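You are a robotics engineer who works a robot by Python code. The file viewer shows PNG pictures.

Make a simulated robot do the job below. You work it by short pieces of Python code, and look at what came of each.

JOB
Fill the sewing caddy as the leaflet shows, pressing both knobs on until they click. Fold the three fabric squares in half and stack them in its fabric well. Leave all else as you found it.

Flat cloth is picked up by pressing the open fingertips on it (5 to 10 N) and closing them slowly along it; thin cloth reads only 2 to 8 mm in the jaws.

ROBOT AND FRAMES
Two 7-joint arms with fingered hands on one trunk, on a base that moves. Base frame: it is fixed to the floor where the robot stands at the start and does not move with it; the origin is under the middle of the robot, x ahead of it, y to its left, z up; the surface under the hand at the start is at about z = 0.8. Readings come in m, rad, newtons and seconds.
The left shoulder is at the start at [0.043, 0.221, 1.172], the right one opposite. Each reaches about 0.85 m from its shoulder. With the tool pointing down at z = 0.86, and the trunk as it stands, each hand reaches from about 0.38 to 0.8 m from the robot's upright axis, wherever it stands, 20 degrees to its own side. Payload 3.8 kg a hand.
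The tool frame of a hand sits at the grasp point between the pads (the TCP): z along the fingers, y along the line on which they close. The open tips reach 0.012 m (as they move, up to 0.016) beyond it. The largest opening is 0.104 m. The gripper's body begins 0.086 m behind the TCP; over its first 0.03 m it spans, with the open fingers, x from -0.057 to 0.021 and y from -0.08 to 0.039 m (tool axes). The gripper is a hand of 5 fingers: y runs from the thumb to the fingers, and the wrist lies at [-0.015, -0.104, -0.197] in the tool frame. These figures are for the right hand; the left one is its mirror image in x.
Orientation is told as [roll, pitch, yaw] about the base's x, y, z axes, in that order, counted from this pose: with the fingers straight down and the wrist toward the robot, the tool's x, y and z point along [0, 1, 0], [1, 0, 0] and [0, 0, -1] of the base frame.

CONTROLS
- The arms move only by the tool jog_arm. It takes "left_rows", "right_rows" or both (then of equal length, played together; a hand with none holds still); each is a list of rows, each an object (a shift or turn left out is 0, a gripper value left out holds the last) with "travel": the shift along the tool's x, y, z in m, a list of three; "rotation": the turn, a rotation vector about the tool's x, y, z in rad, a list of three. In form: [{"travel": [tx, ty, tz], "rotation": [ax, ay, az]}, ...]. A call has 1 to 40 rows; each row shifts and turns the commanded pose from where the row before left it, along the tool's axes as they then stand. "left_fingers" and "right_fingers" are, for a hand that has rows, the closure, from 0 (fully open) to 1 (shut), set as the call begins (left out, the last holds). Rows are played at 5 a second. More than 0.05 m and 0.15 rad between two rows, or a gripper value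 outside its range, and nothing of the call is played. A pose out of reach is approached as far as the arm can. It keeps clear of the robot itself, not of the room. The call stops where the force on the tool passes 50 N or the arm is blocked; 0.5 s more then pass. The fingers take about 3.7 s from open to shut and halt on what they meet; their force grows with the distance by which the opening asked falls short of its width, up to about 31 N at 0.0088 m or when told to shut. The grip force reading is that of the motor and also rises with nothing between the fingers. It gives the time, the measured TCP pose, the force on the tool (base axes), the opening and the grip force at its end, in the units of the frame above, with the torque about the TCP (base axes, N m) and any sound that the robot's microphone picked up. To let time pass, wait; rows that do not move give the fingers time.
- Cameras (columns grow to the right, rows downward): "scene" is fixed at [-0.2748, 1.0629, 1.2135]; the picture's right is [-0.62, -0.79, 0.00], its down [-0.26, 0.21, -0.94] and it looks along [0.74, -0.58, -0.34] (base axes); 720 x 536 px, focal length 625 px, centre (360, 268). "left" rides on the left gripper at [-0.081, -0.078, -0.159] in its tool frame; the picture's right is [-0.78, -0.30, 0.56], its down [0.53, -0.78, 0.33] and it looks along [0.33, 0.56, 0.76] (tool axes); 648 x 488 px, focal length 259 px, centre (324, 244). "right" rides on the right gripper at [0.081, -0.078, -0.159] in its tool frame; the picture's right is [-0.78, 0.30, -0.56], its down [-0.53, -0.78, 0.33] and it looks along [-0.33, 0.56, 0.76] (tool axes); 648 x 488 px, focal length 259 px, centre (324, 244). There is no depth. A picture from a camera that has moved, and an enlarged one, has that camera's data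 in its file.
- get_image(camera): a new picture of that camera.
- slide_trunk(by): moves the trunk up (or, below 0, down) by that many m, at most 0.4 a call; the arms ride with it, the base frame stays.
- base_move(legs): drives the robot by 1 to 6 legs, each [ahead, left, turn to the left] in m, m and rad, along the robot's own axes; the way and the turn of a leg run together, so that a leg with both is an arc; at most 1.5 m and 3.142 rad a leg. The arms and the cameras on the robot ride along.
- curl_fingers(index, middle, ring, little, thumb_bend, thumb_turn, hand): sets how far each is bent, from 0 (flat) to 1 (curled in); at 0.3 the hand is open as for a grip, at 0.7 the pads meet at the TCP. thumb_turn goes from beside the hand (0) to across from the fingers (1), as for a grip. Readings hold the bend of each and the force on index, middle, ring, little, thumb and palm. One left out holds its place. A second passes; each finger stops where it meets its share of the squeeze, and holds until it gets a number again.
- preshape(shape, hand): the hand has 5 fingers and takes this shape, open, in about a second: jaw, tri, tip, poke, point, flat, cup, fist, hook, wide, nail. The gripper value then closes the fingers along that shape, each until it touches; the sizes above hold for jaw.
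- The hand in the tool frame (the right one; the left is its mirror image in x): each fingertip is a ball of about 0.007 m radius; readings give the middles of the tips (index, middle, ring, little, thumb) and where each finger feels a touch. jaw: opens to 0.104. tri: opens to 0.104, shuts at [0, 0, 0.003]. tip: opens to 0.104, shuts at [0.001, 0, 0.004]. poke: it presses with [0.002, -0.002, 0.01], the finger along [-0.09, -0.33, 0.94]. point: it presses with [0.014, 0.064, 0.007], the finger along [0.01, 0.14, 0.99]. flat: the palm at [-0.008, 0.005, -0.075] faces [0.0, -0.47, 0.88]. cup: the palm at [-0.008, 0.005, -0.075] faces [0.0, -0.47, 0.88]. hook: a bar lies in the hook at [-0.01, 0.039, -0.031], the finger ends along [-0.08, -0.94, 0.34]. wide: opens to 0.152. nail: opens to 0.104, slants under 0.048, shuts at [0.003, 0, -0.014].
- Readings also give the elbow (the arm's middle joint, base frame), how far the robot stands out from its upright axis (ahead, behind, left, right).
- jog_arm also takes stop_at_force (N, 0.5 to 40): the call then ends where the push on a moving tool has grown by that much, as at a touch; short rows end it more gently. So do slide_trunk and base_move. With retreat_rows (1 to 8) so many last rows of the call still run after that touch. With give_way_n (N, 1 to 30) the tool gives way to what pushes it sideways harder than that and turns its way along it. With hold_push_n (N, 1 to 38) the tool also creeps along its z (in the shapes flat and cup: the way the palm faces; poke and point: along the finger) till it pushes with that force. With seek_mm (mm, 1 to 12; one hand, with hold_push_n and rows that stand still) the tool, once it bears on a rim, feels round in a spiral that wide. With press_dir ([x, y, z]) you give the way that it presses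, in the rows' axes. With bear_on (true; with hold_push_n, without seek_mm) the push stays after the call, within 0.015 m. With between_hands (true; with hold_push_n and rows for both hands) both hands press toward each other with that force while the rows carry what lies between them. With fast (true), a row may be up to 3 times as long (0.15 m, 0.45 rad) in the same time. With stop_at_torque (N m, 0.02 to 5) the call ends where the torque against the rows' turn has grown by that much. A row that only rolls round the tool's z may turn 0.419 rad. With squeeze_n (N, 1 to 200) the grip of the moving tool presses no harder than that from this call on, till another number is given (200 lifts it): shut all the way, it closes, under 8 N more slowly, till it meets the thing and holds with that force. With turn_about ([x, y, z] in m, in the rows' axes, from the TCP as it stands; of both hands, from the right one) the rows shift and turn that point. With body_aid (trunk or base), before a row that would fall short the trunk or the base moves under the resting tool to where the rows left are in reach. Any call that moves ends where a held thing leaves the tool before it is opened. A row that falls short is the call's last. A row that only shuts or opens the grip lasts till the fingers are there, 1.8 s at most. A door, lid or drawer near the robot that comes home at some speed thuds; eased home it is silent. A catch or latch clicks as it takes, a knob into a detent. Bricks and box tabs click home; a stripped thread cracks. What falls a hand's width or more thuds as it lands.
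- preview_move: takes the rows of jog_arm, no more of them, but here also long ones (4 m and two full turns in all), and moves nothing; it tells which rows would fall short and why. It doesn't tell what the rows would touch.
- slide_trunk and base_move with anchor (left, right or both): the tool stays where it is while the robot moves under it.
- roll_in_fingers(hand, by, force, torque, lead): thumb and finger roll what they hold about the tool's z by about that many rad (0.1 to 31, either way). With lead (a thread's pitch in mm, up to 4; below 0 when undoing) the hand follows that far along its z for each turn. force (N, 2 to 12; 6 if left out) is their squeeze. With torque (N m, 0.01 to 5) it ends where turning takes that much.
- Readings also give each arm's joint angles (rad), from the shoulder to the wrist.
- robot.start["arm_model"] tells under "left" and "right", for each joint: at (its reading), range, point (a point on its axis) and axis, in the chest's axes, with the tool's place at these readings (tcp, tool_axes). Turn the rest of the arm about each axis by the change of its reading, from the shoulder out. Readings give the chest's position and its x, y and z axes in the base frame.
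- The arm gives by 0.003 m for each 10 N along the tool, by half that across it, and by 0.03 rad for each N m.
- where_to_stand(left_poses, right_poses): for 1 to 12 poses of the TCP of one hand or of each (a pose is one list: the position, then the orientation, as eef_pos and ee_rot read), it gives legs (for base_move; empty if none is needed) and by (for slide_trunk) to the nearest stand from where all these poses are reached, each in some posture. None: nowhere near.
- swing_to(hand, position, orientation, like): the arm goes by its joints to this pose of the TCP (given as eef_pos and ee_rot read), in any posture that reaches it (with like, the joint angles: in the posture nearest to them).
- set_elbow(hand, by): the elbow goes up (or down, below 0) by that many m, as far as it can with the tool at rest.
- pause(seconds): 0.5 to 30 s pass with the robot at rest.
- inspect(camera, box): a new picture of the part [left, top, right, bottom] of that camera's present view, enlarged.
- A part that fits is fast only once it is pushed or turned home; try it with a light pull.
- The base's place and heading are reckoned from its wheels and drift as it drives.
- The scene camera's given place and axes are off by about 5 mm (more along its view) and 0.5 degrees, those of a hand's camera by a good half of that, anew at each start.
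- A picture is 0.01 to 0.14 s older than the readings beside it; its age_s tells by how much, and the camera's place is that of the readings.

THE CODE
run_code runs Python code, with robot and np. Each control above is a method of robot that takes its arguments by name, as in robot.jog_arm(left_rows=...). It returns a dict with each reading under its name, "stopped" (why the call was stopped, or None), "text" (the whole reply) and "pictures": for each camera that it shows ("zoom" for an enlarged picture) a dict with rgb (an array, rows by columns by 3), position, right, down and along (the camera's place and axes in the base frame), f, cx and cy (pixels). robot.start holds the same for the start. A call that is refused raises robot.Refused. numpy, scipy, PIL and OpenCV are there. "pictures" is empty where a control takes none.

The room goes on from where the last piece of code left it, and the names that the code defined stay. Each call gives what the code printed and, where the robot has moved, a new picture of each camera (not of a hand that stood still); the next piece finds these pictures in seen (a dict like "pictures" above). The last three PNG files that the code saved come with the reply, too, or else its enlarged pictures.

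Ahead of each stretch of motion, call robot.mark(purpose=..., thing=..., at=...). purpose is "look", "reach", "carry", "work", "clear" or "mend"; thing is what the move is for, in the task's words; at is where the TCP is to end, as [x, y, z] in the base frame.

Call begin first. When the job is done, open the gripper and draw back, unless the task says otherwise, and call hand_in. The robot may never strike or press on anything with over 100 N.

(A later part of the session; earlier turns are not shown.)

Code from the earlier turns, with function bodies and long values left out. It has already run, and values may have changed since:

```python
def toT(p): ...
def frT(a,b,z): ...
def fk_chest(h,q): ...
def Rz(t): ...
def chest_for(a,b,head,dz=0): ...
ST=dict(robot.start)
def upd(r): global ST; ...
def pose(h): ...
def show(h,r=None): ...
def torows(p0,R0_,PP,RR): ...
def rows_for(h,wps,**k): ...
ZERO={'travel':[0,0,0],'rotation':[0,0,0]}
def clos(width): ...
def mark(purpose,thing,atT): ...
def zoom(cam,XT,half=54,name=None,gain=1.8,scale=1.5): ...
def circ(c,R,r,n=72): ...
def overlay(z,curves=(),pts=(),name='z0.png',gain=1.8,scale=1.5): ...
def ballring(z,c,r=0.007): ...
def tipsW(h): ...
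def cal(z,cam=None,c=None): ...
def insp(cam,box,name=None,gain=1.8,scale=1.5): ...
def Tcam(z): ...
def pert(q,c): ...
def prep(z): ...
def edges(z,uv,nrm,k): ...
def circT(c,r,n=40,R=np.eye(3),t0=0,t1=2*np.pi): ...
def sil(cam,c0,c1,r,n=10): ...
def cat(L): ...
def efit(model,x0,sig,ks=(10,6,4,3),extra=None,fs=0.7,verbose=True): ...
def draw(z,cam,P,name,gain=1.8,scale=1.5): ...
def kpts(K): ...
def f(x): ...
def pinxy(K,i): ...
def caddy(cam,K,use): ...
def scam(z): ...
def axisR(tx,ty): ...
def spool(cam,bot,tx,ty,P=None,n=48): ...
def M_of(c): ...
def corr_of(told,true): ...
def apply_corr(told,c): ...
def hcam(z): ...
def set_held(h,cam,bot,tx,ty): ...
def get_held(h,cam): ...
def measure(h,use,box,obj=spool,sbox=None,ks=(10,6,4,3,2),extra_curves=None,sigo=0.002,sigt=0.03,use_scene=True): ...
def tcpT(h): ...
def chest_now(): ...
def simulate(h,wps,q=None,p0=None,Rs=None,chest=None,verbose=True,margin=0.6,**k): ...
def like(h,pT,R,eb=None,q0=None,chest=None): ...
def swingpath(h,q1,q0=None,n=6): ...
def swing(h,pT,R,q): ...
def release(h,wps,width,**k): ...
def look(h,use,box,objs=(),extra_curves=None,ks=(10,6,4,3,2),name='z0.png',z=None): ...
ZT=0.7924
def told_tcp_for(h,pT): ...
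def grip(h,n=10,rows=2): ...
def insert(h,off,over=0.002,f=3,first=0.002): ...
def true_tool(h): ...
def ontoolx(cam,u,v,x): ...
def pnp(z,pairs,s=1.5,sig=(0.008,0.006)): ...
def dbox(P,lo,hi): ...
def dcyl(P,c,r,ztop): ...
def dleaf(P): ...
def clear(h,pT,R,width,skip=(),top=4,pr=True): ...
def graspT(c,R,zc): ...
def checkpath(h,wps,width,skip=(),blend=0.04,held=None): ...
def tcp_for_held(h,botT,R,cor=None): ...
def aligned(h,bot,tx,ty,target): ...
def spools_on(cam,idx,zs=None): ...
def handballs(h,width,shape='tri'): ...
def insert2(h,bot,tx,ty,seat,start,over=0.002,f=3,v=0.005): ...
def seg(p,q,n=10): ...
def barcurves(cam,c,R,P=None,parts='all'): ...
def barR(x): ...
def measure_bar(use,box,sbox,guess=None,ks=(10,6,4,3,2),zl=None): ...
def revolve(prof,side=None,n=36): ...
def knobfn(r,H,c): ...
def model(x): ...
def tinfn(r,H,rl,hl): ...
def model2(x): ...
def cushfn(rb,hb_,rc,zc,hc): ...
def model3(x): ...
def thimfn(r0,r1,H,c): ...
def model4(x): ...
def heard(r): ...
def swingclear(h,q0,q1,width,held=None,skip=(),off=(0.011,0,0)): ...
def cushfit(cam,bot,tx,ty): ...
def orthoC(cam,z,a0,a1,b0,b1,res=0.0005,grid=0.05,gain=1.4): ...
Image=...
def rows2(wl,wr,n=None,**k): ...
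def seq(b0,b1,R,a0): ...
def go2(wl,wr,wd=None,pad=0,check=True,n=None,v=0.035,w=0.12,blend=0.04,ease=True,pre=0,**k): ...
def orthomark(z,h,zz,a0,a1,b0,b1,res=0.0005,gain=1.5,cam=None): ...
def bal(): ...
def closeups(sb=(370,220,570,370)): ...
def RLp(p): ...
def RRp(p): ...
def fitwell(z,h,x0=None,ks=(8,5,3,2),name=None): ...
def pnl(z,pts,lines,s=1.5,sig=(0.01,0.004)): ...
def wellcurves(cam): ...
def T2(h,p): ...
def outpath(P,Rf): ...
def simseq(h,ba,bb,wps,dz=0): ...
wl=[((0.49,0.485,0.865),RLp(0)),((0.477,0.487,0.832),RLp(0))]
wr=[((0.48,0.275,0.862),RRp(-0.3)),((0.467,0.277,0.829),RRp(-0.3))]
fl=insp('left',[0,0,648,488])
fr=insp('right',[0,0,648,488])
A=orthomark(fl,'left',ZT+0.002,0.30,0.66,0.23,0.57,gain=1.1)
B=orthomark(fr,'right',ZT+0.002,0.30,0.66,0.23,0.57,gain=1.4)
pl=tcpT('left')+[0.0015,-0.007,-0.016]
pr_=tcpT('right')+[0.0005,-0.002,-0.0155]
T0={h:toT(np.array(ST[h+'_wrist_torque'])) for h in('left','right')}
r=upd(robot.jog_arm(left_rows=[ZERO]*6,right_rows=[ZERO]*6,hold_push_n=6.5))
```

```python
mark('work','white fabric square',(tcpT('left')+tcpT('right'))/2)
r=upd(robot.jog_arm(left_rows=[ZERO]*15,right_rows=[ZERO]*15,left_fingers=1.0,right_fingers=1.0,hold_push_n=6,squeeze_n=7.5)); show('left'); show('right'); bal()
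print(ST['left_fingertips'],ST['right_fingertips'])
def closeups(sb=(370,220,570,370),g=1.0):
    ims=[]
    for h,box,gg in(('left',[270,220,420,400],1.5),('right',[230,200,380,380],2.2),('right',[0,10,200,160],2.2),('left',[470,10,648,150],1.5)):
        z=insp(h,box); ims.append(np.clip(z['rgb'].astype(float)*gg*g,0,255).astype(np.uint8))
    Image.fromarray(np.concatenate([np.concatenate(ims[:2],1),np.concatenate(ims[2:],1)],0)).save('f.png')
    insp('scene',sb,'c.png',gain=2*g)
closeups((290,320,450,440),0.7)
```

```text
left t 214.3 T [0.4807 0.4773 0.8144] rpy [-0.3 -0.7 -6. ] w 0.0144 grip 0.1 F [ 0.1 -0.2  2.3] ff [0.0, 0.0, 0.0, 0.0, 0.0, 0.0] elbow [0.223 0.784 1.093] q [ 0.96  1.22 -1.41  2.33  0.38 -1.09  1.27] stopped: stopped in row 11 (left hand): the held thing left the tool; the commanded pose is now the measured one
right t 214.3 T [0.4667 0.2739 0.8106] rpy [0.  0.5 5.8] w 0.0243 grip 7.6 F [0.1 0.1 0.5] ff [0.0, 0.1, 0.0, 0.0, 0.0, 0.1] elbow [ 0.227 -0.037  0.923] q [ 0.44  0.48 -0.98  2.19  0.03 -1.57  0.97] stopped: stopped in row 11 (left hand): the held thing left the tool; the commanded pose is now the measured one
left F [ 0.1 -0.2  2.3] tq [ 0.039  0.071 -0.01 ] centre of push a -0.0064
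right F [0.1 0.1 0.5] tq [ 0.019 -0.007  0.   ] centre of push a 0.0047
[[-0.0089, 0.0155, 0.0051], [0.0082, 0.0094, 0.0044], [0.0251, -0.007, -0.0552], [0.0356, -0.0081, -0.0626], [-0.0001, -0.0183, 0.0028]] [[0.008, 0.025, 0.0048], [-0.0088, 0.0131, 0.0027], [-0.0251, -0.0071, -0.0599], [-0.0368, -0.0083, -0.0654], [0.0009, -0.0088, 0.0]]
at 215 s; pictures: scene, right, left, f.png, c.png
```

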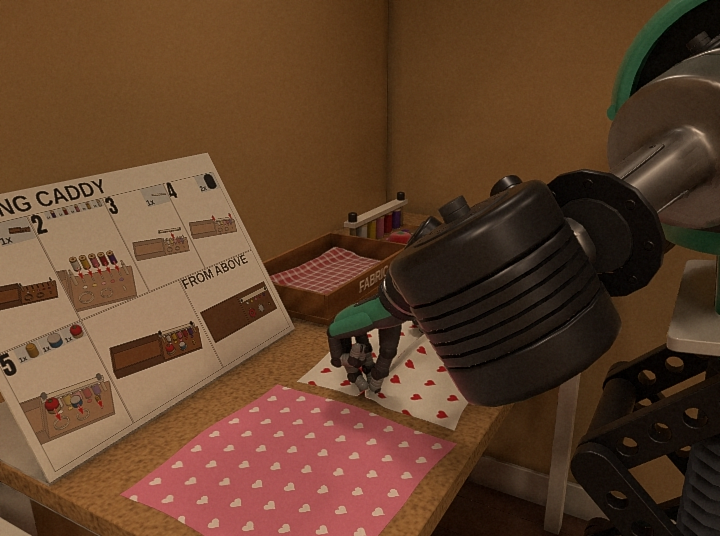

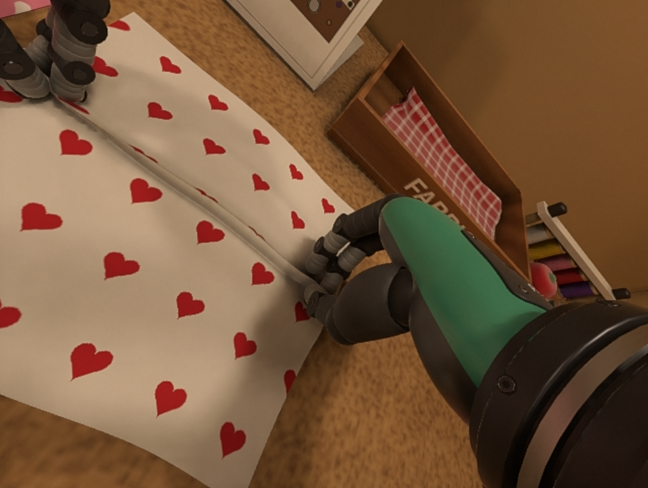

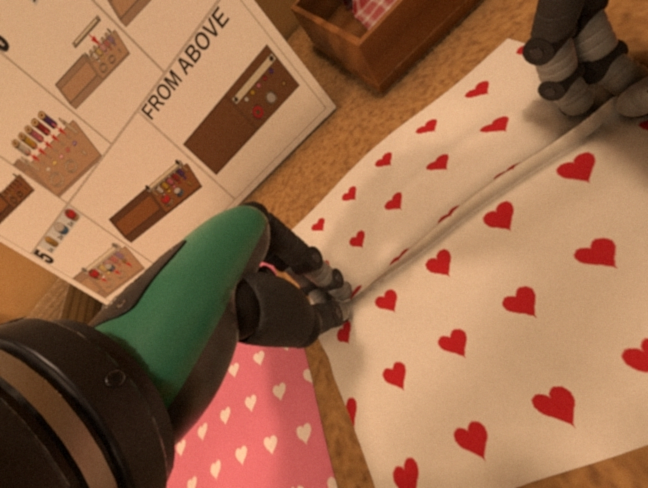

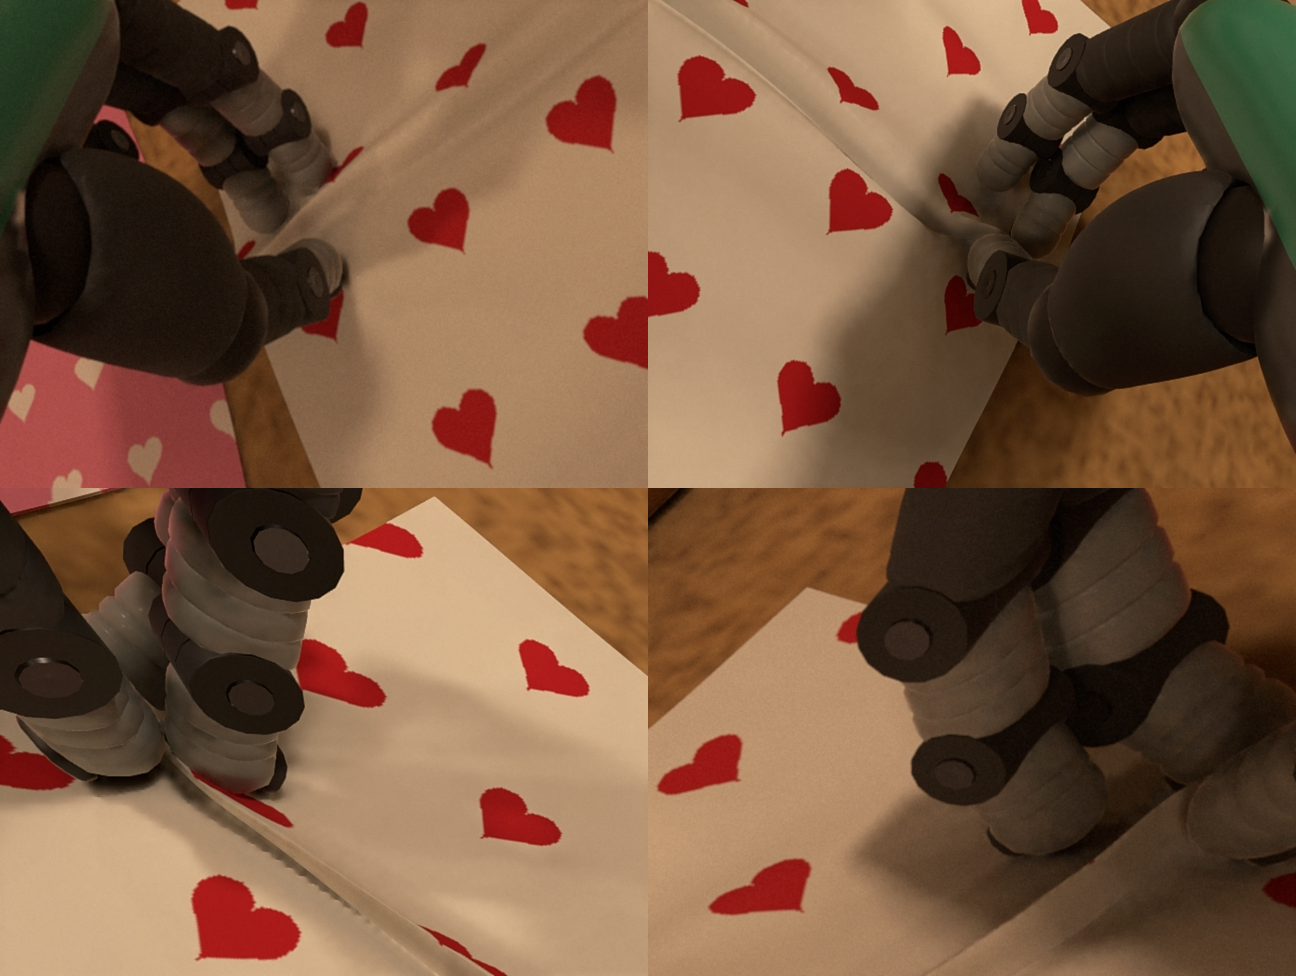

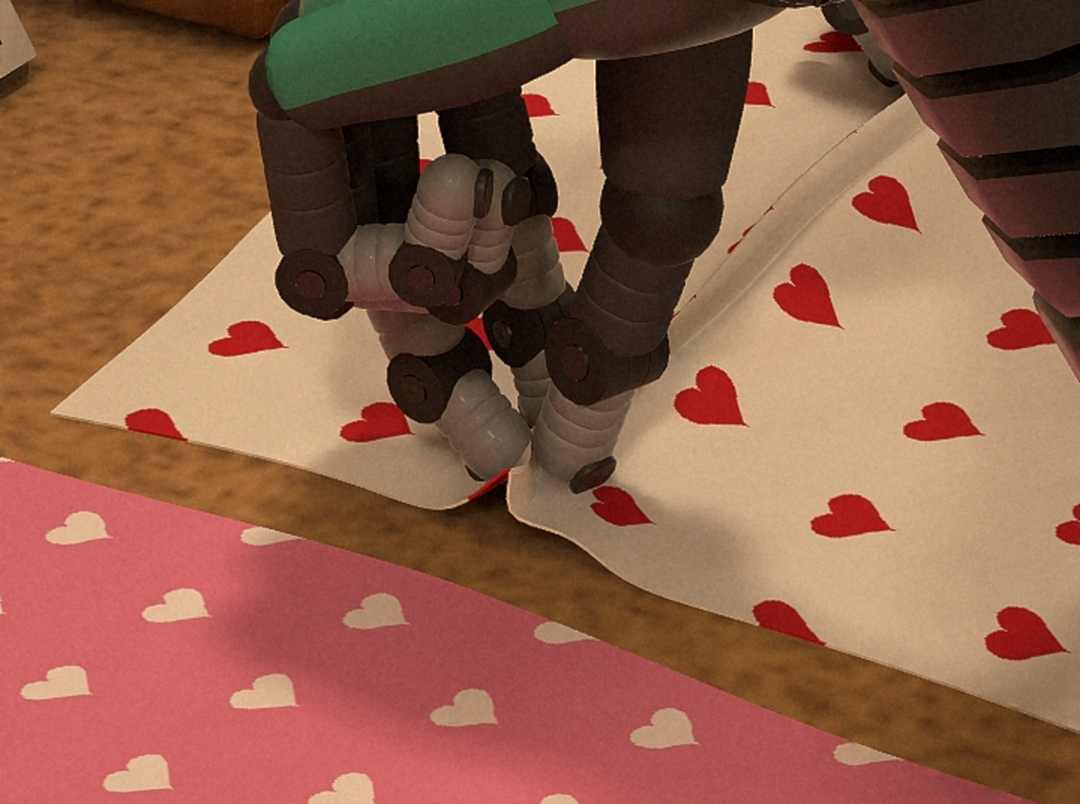

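```python
fl2=insp('left',[0,0,648,488]); fr2=insp('right',[0,0,648,488])
A=orthomark(fl2,'left',ZT+0.002,0.30,0.66,0.23,0.57,gain=1.1); B=orthomark(fr2,'right',ZT+0.007,0.30,0.66,0.23,0.57,gain=1.4)
Image.fromarray(np.concatenate([A,B],1)).save('o.png')
A=orthomark(fl,'left',ZT+0.002,0.30,0.66,0.23,0.57,gain=1.1); B=orthomark(fr,'right',ZT+0.007,0.30,0.66,0.23,0.57,gain=1.4)
Image.fromarray(np.concatenate([A,B],1)).save('o0.png')
```

```text
at 215 s; pictures: o.png, o0.png
```

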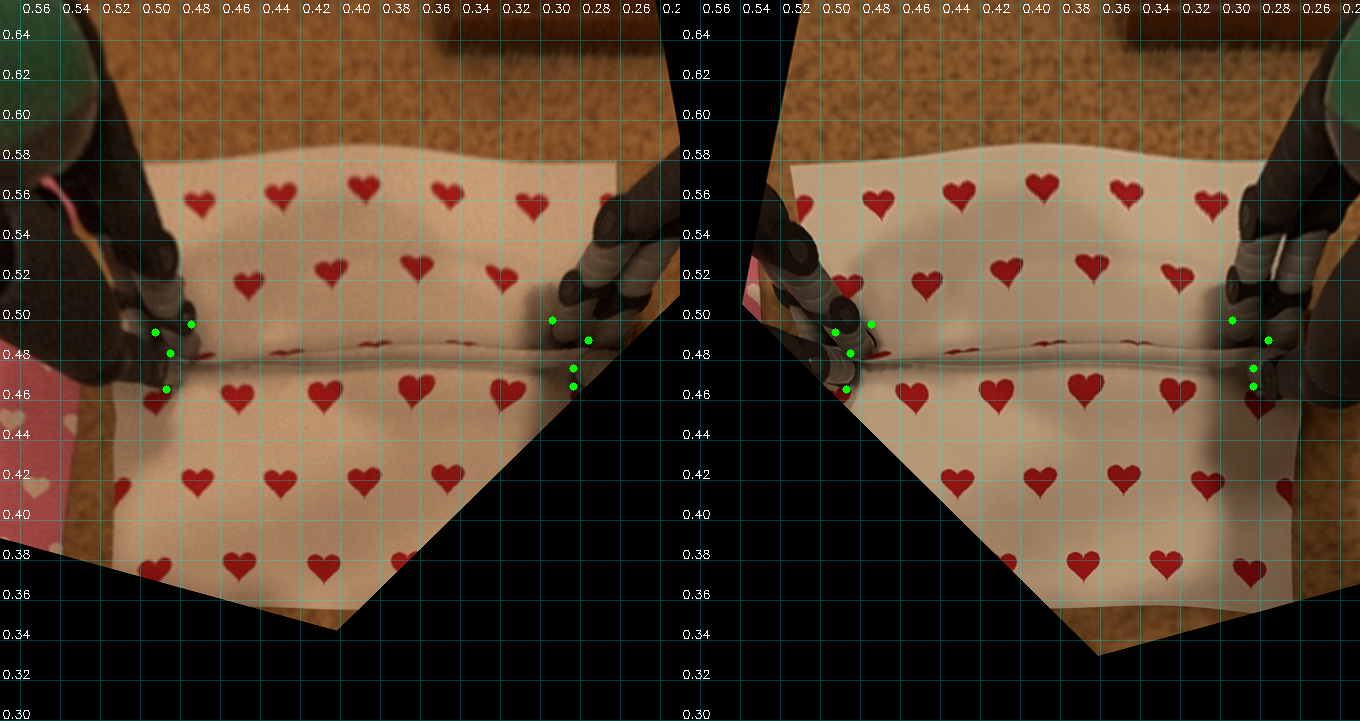

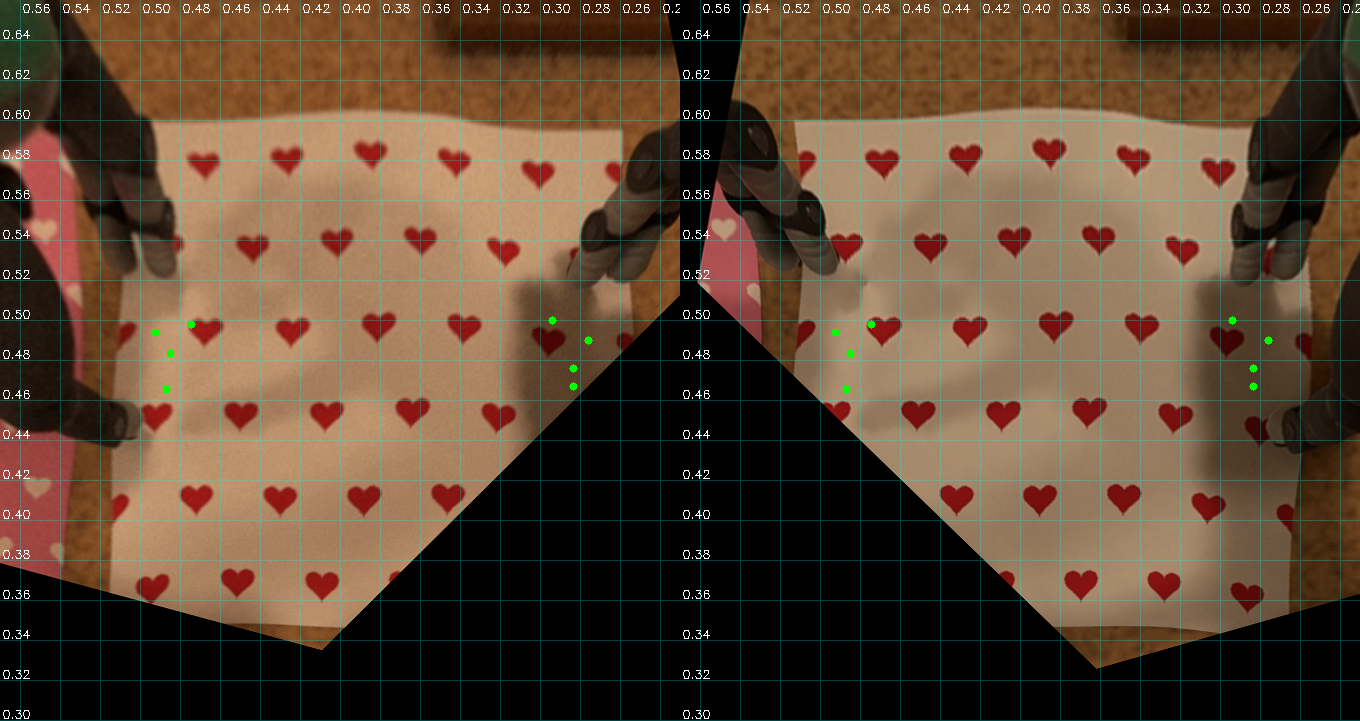

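```python
ql=tcpT('left'); qr=tcpT('right')
mark('mend','white fabric square',((ql+qr)/2+[-0.013,0,0]))
def hop(h,q,da,R,zup=0.006,zend=0.002):
    p0,Rr=pose(h); pts=[q+[0,0,zup],q+[da*0.15,0,zup+0.001],q+[da*0.45,0,zup+0.001],q+[da*0.75,0,zup+0.001],q+[da,0,zup],q+[da,0,zend]]
    return torows(p0,Rr,[frT(*p) for p in pts],[R]*len(pts))
r=upd(robot.jog_arm(left_rows=hop('left',ql,-0.0164,RLp(0.2)),right_rows=hop('right',qr,-0.0093,RRp(-0.2)),left_fingers=clos(0.045),right_fingers=clos(0.045))); show('left'); show('right')
r=upd(robot.jog_arm(left_rows=[ZERO]*6,right_rows=[ZERO]*6,hold_push_n=8)); show('left'); show('right'); bal()
fl2=insp('left',[0,0,648,488]); fr2=insp('right',[0,0,648,488])
A=orthomark(fl2,'left',ZT+0.002,0.30,0.66,0.23,0.57,gain=1.1); B=orthomark(fr2,'right',ZT+0.007,0.30,0.66,0.23,0.57,gain=1.4)
Image.fromarray(np.concatenate([A,B],1)).save('o.png'); insp('scene',(290,320,450,440),'c.png',gain=1.4);
```

```text
left t 217.2 T [0.4643 0.4779 0.8148] rpy [-0.2 -0.1 -6. ] w 0.0437 grip 0.0 F [0.  0.1 0.2] ff [0.1, 0.0, 0.0, 0.0, 0.0, 0.1] elbow [0.216 0.788 1.096] q [ 0.93  1.25 -1.42  2.38  0.37 -1.1   1.29] stopped: None
right t 217.2 T [0.4571 0.2735 0.8121] rpy [0.  0.5 6. ] w 0.0441 grip 0.0 F [ 0.4 -0.1  0.2] ff [0.0, 0.0, 0.2, 0.1, 0.0, 0.0] elbow [ 0.222 -0.04   0.923] q [ 0.42  0.5  -0.98  2.22  0.01 -1.58  0.98] stopped: None
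left t 218.9 T [0.4651 0.4774 0.814 ] rpy [-0.1 -0.5 -6. ] w 0.0448 grip 0.1 F [-0.6  0.9  7.9] ff [0.1, 0.0, 0.0, 0.0, 0.0, 0.0] elbow [0.216 0.787 1.094] q [ 0.93  1.24 -1.42  2.37  0.36 -1.1   1.29] stopped: None
right t 218.9 T [0.4573 0.2737 0.8108] rpy [0.1 0.  6.1] w 0.0437 grip 0.0 F [-0.8 -1.1  8.7] ff [0.1, 0.0, 0.0, 0.1, 0.0, 0.0] elbow [ 0.221 -0.04   0.923] q [ 0.42  0.5  -0.99  2.22  0.   -1.57  0.98] stopped: None
left F [-0.6  0.9  7.9] tq [-0.033 -0.03  -0.01 ] centre of push a 0.0109
right F [-0.8 -1.1  8.7] tq [-0.009 -0.05   0.02 ] centre of push a 0.0052
at 219 s; pictures: scene, right, left, o.png, c.png
```

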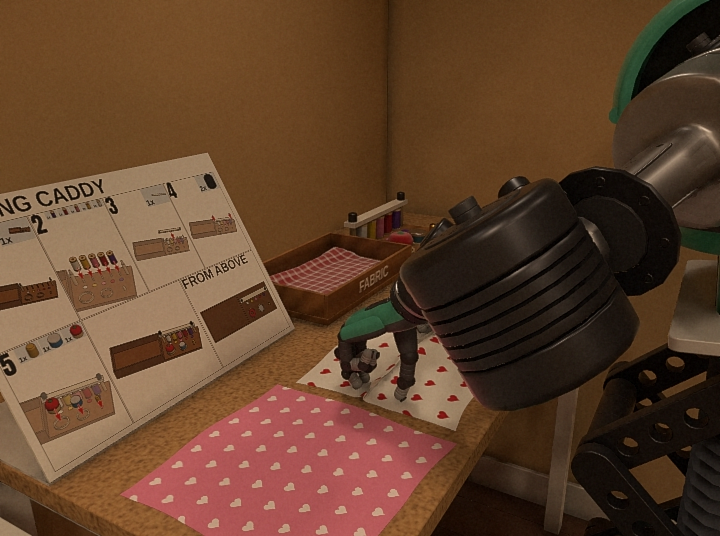

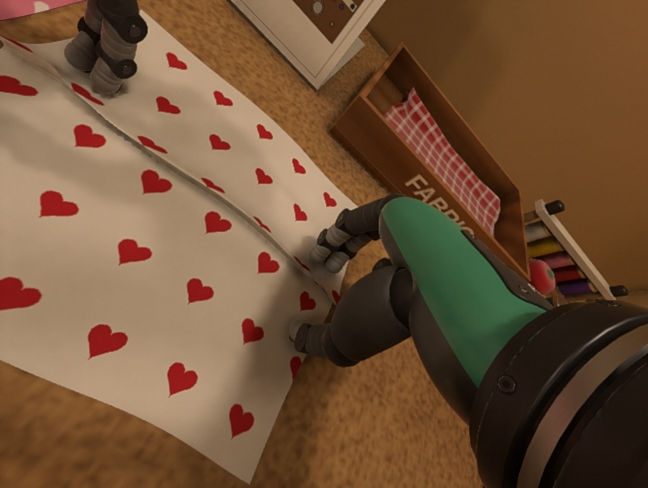

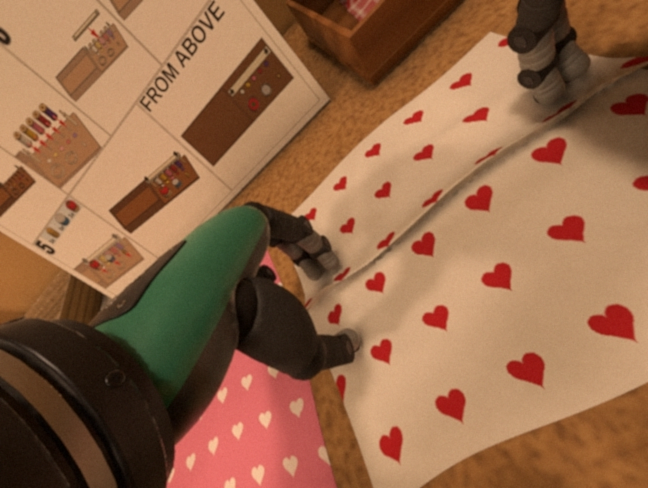

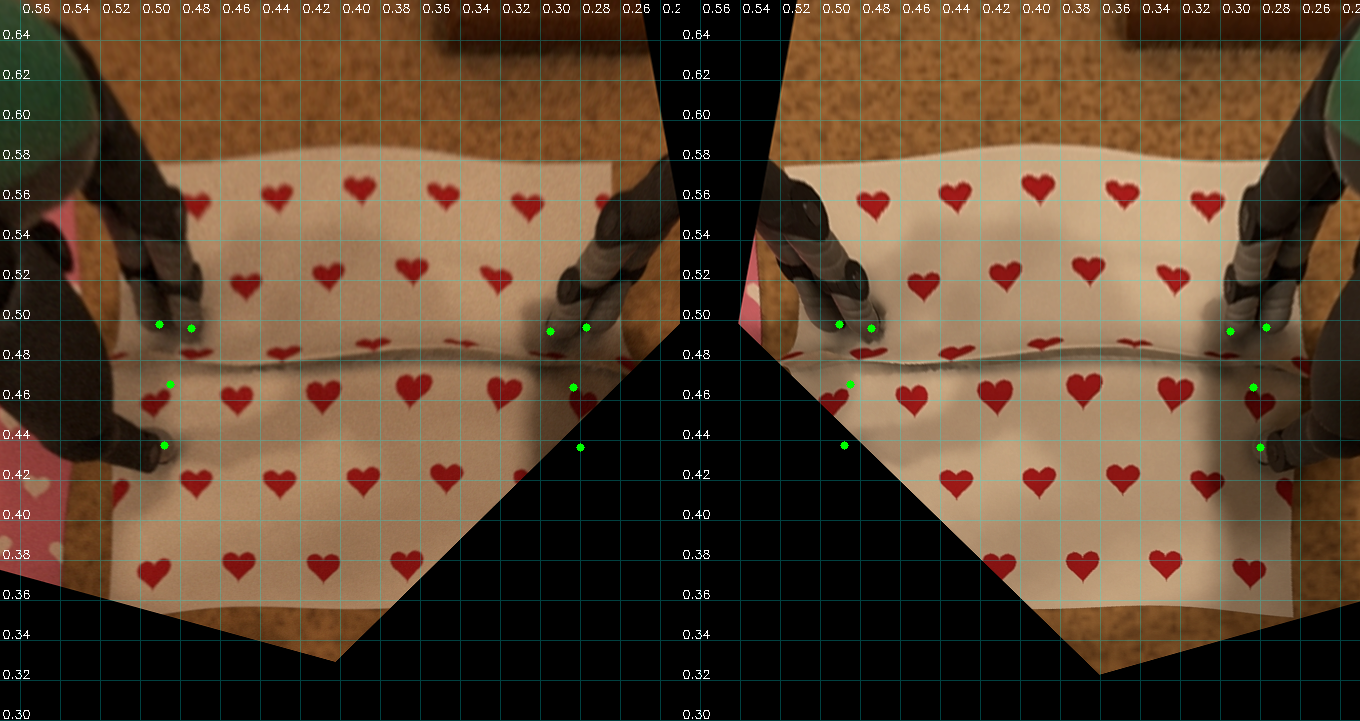

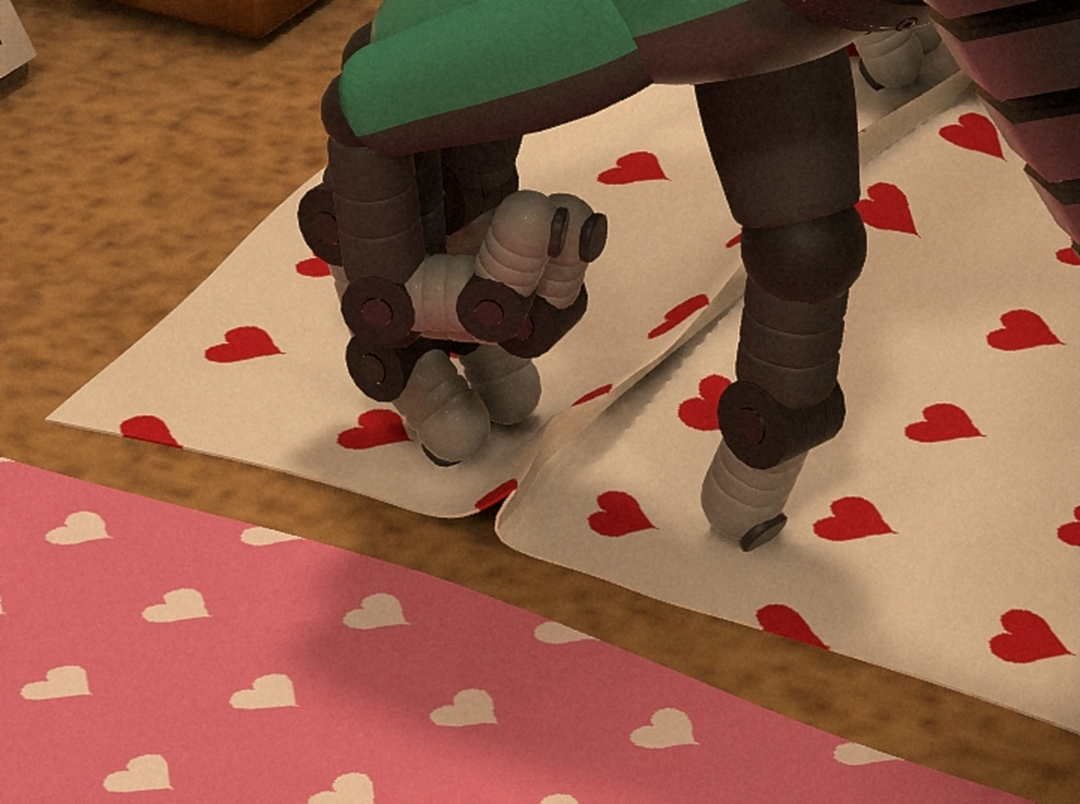

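```python
mark('work','white fabric square',(tcpT('left')+tcpT('right'))/2)
rl={'travel':[0,0,0],'rotation':[float(-np.radians(0.5)),0,0]}; rr={'travel':[0,0,0],'rotation':[float(-np.radians(0.3)),0,0]}
r=upd(robot.jog_arm(left_rows=[rl]+[ZERO]*10,right_rows=[rr]+[ZERO]*10,left_fingers=1.0,right_fingers=1.0,hold_push_n=8,squeeze_n=16)); show('left'); show('right'); bal()
print(ST['left_fingertips'],ST['right_fingertips'])
closeups((290,320,450,440),0.7)
fl2=insp('left',[0,0,648,488]); fr2=insp('right',[0,0,648,488])
A=orthomark(fl2,'left',ZT+0.002,0.30,0.66,0.23,0.57,gain=1.1); B=orthomark(fr2,'right',ZT+0.007,0.30,0.66,0.23,0.57,gain=1.4)
Image.fromarray(np.concatenate([A,B],1)).save('o.png')
```

```text
left t 221.6 T [0.4665 0.4764 0.8129] rpy [-0.2 -1.  -6.1] w 0.0072 grip 16.5 F [ 3.6 -0.7  9.8] ff [0.0, 0.0, 0.0, 0.0, 0.0, 0.0] elbow [0.216 0.786 1.093] q [ 0.92  1.24 -1.42  2.37  0.34 -1.09  1.3 ] stopped: None
right t 221.6 T [0.4588 0.274  0.8098] rpy [ 0.2 -0.6  6.1] w 0.0095 grip 15.9 F [ 1.5  1.  10.7] ff [0.1, 0.1, 0.0, 0.0, 0.0, 0.1] elbow [ 0.219 -0.04   0.923] q [ 0.41  0.5  -0.99  2.21 -0.01 -1.55  0.98] stopped: None
left F [ 3.6 -0.7  9.8] tq [ 0.004  0.009 -0.04 ] centre of push a 0.0048
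right F [ 1.5  1.  10.7] tq [-0.092 -0.125  0.   ] centre of push a 0.0112
[[-0.0074, 0.0075, 0.0028], [0.0086, 0.0031, 0.0015], [0.0254, -0.0055, -0.0652], [0.0375, -0.006, -0.0707], [-0.0021, -0.0073, 0.0004]] [[0.0076, 0.0087, 0.0033], [-0.0087, 0.0051, 0.0021], [-0.0253, -0.0045, -0.0646], [-0.0364, -0.0064, -0.0698], [0.002, -0.0079, 0.0]]
at 222 s; pictures: scene, right, left, f.png, c.png, o.png
```

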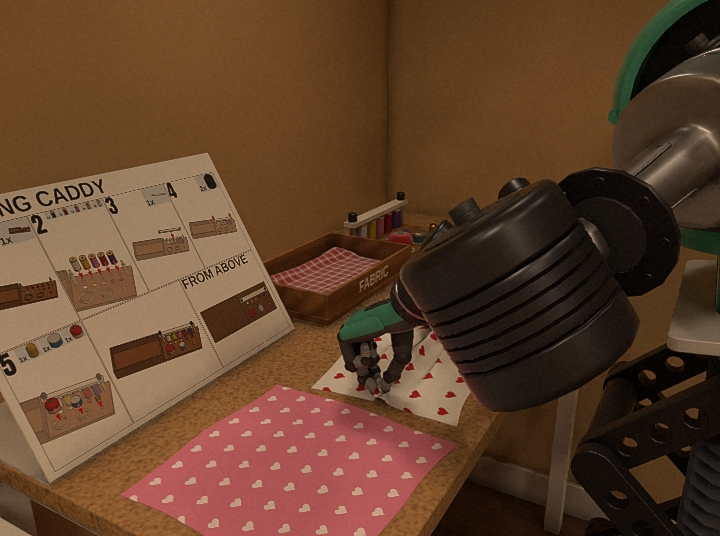

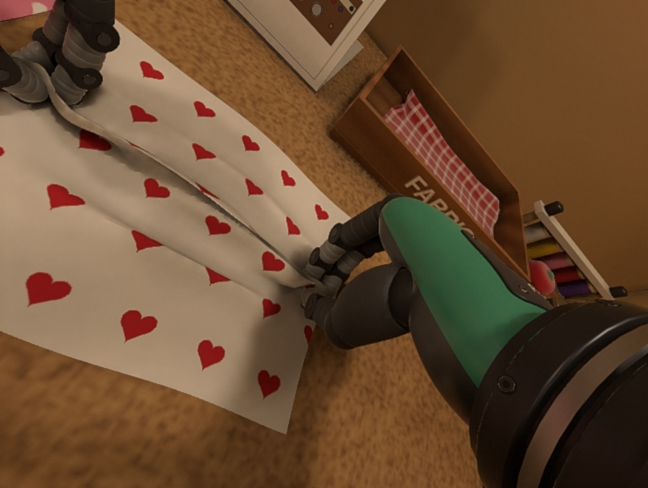

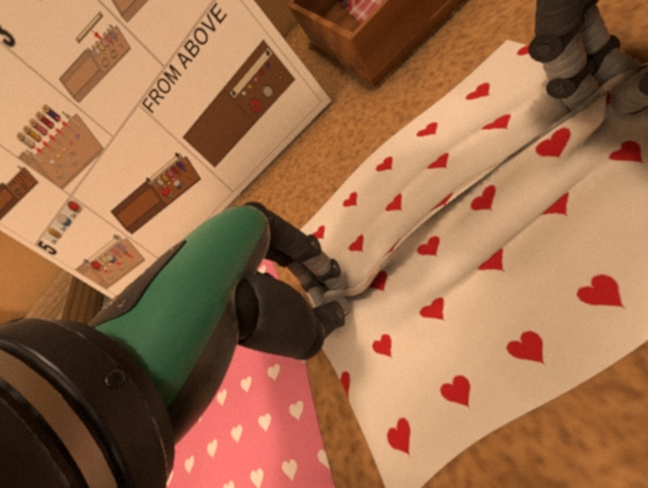

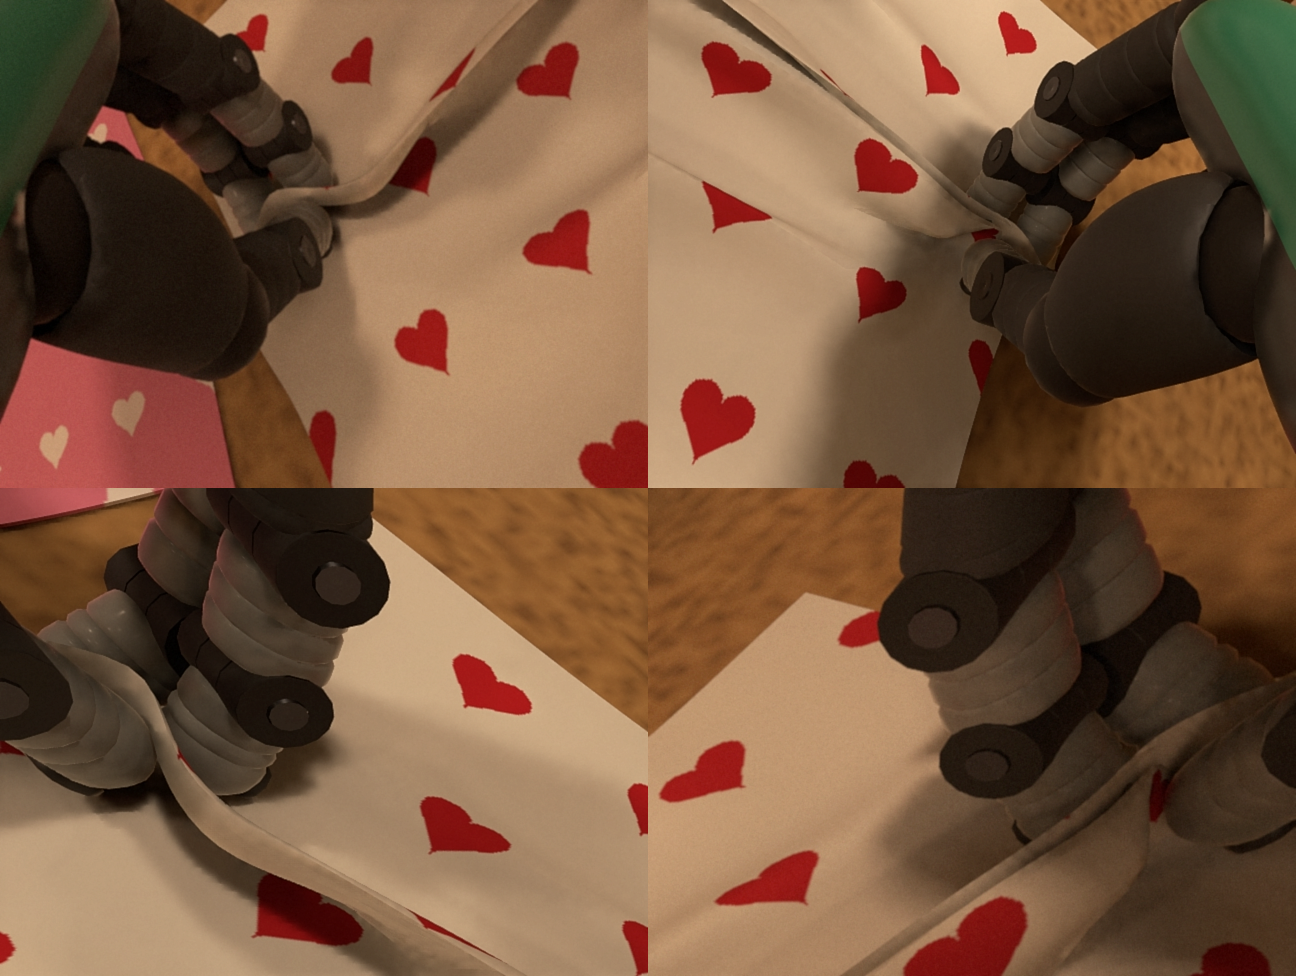

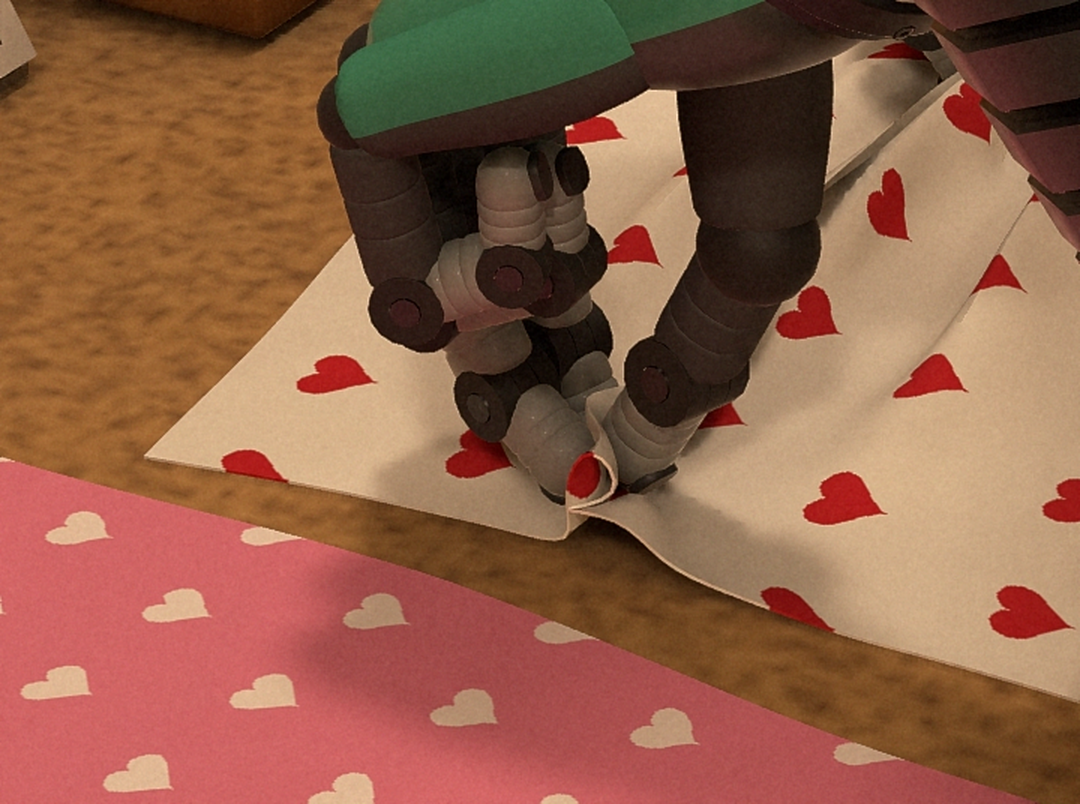

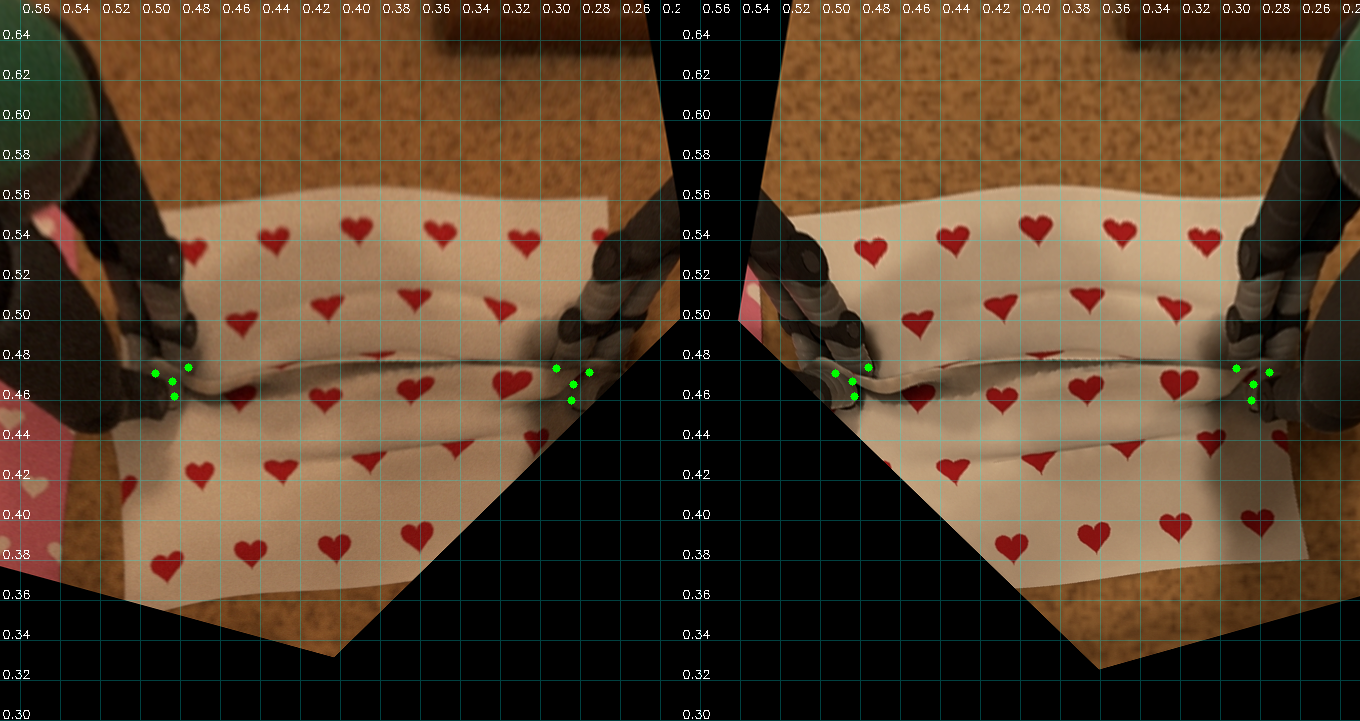

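```python
ql=tcpT('left'); qr=tcpT('right'); sp=ql[1]-qr[1]-0.002
mark('carry','white fabric square',(0.76,0.185,0.845))
def two(pts,dl=(0.005,0,0.004)):
    """pts: (a, b of the middle, z, pitch) for the right hand's told frame; the left is offset"""
    return ([((a+dl[0],b+sp/2,z+dl[2]),RLp(p)) for a,b,z,p in pts],[((a,b-sp/2,z),RRp(p)) for a,b,z,p in pts])
bm=(ql[1]+qr[1])/2
wl,wr=two([(qr[0]+0.002,bm,0.826,0),(0.47,bm,0.86,0),(0.49,bm-0.003,0.905,0)])
r=go2(wl,wr,n=8,blend=0.015,squeeze_n=18)
print(ST['left_fingertips'],ST['right_fingertips'])
if not r['stopped'] and ST['left_finger_force']>10 and ST['right_finger_force']>10:
    wl,wr=two([(0.515,bm-0.03,0.945,0),(0.565,0.21,0.975,0),(0.59,0.183,0.975,0)])
    r=go2(wl,wr,v=0.03,blend=0.03)
closeups((290,170,480,310),0.8)
```

```text
left t 224.2 T [0.4933 0.4733 0.9034] rpy [ 0.   0.3 -6. ] w 0.0 grip 17.7 F [0.1 0.1 0.2] ff [0.0, 0.1, 0.0, 0.0, 0.0, 0.0] elbow [0.231 0.787 1.115] q [ 1.1   1.24 -1.24  2.42  0.7  -1.25  1.14] stopped: None
right t 224.2 T [0.4899 0.2721 0.9001] rpy [-0.2  0.5  6. ] w 0.0023 grip 17.6 F [-0.1 -0.1 -0.1] ff [0.0, 0.0, 0.0, 0.0, 0.0, 0.0] elbow [ 0.268 -0.012  0.934] q [ 0.58  0.39 -0.85  2.25  0.16 -1.8   0.86] stopped: None
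[]
[[-0.0092, 0.0051, 0.004], [0.0092, -0.0022, 0.0026], [0.0258, -0.0054, -0.066], [0.0372, -0.0048, -0.0694], [-0.0025, -0.0075, 0.0015]] [[0.0077, 0.009, 0.004], [-0.0115, -0.0005, 0.0011], [-0.0253, -0.0045, -0.0646], [-0.0376, -0.0056, -0.0701], [0.0033, -0.0065, 0.0013]]
left t 227.1 T [0.5963 0.283  0.9784] rpy [ 0.2  0.1 -6. ] w 0.0 grip 17.7 F [ 0.4 -0.1  0.1] ff [0.1, 0.0, 0.0, 0.0, 0.1, 0.0] elbow [0.394 0.614 1.105] q [ 1.4   0.42 -1.27  1.83  0.76 -1.57  1.17] stopped: None
right t 227.1 T [0.5893 0.082  0.9746] rpy [-0.3  0.1  6.1] w 0.0023 grip 17.9 F [ 0.  -0.2  0.3] ff [0.1, 0.0, 0.1, 0.1, 0.1, 0.0] elbow [ 0.266 -0.098  0.985] q [ 0.63  0.68 -0.3   2.09  0.65 -1.67  0.46] stopped: None
[]
at 227 s; pictures: scene, right, left, f.png, c.png
```

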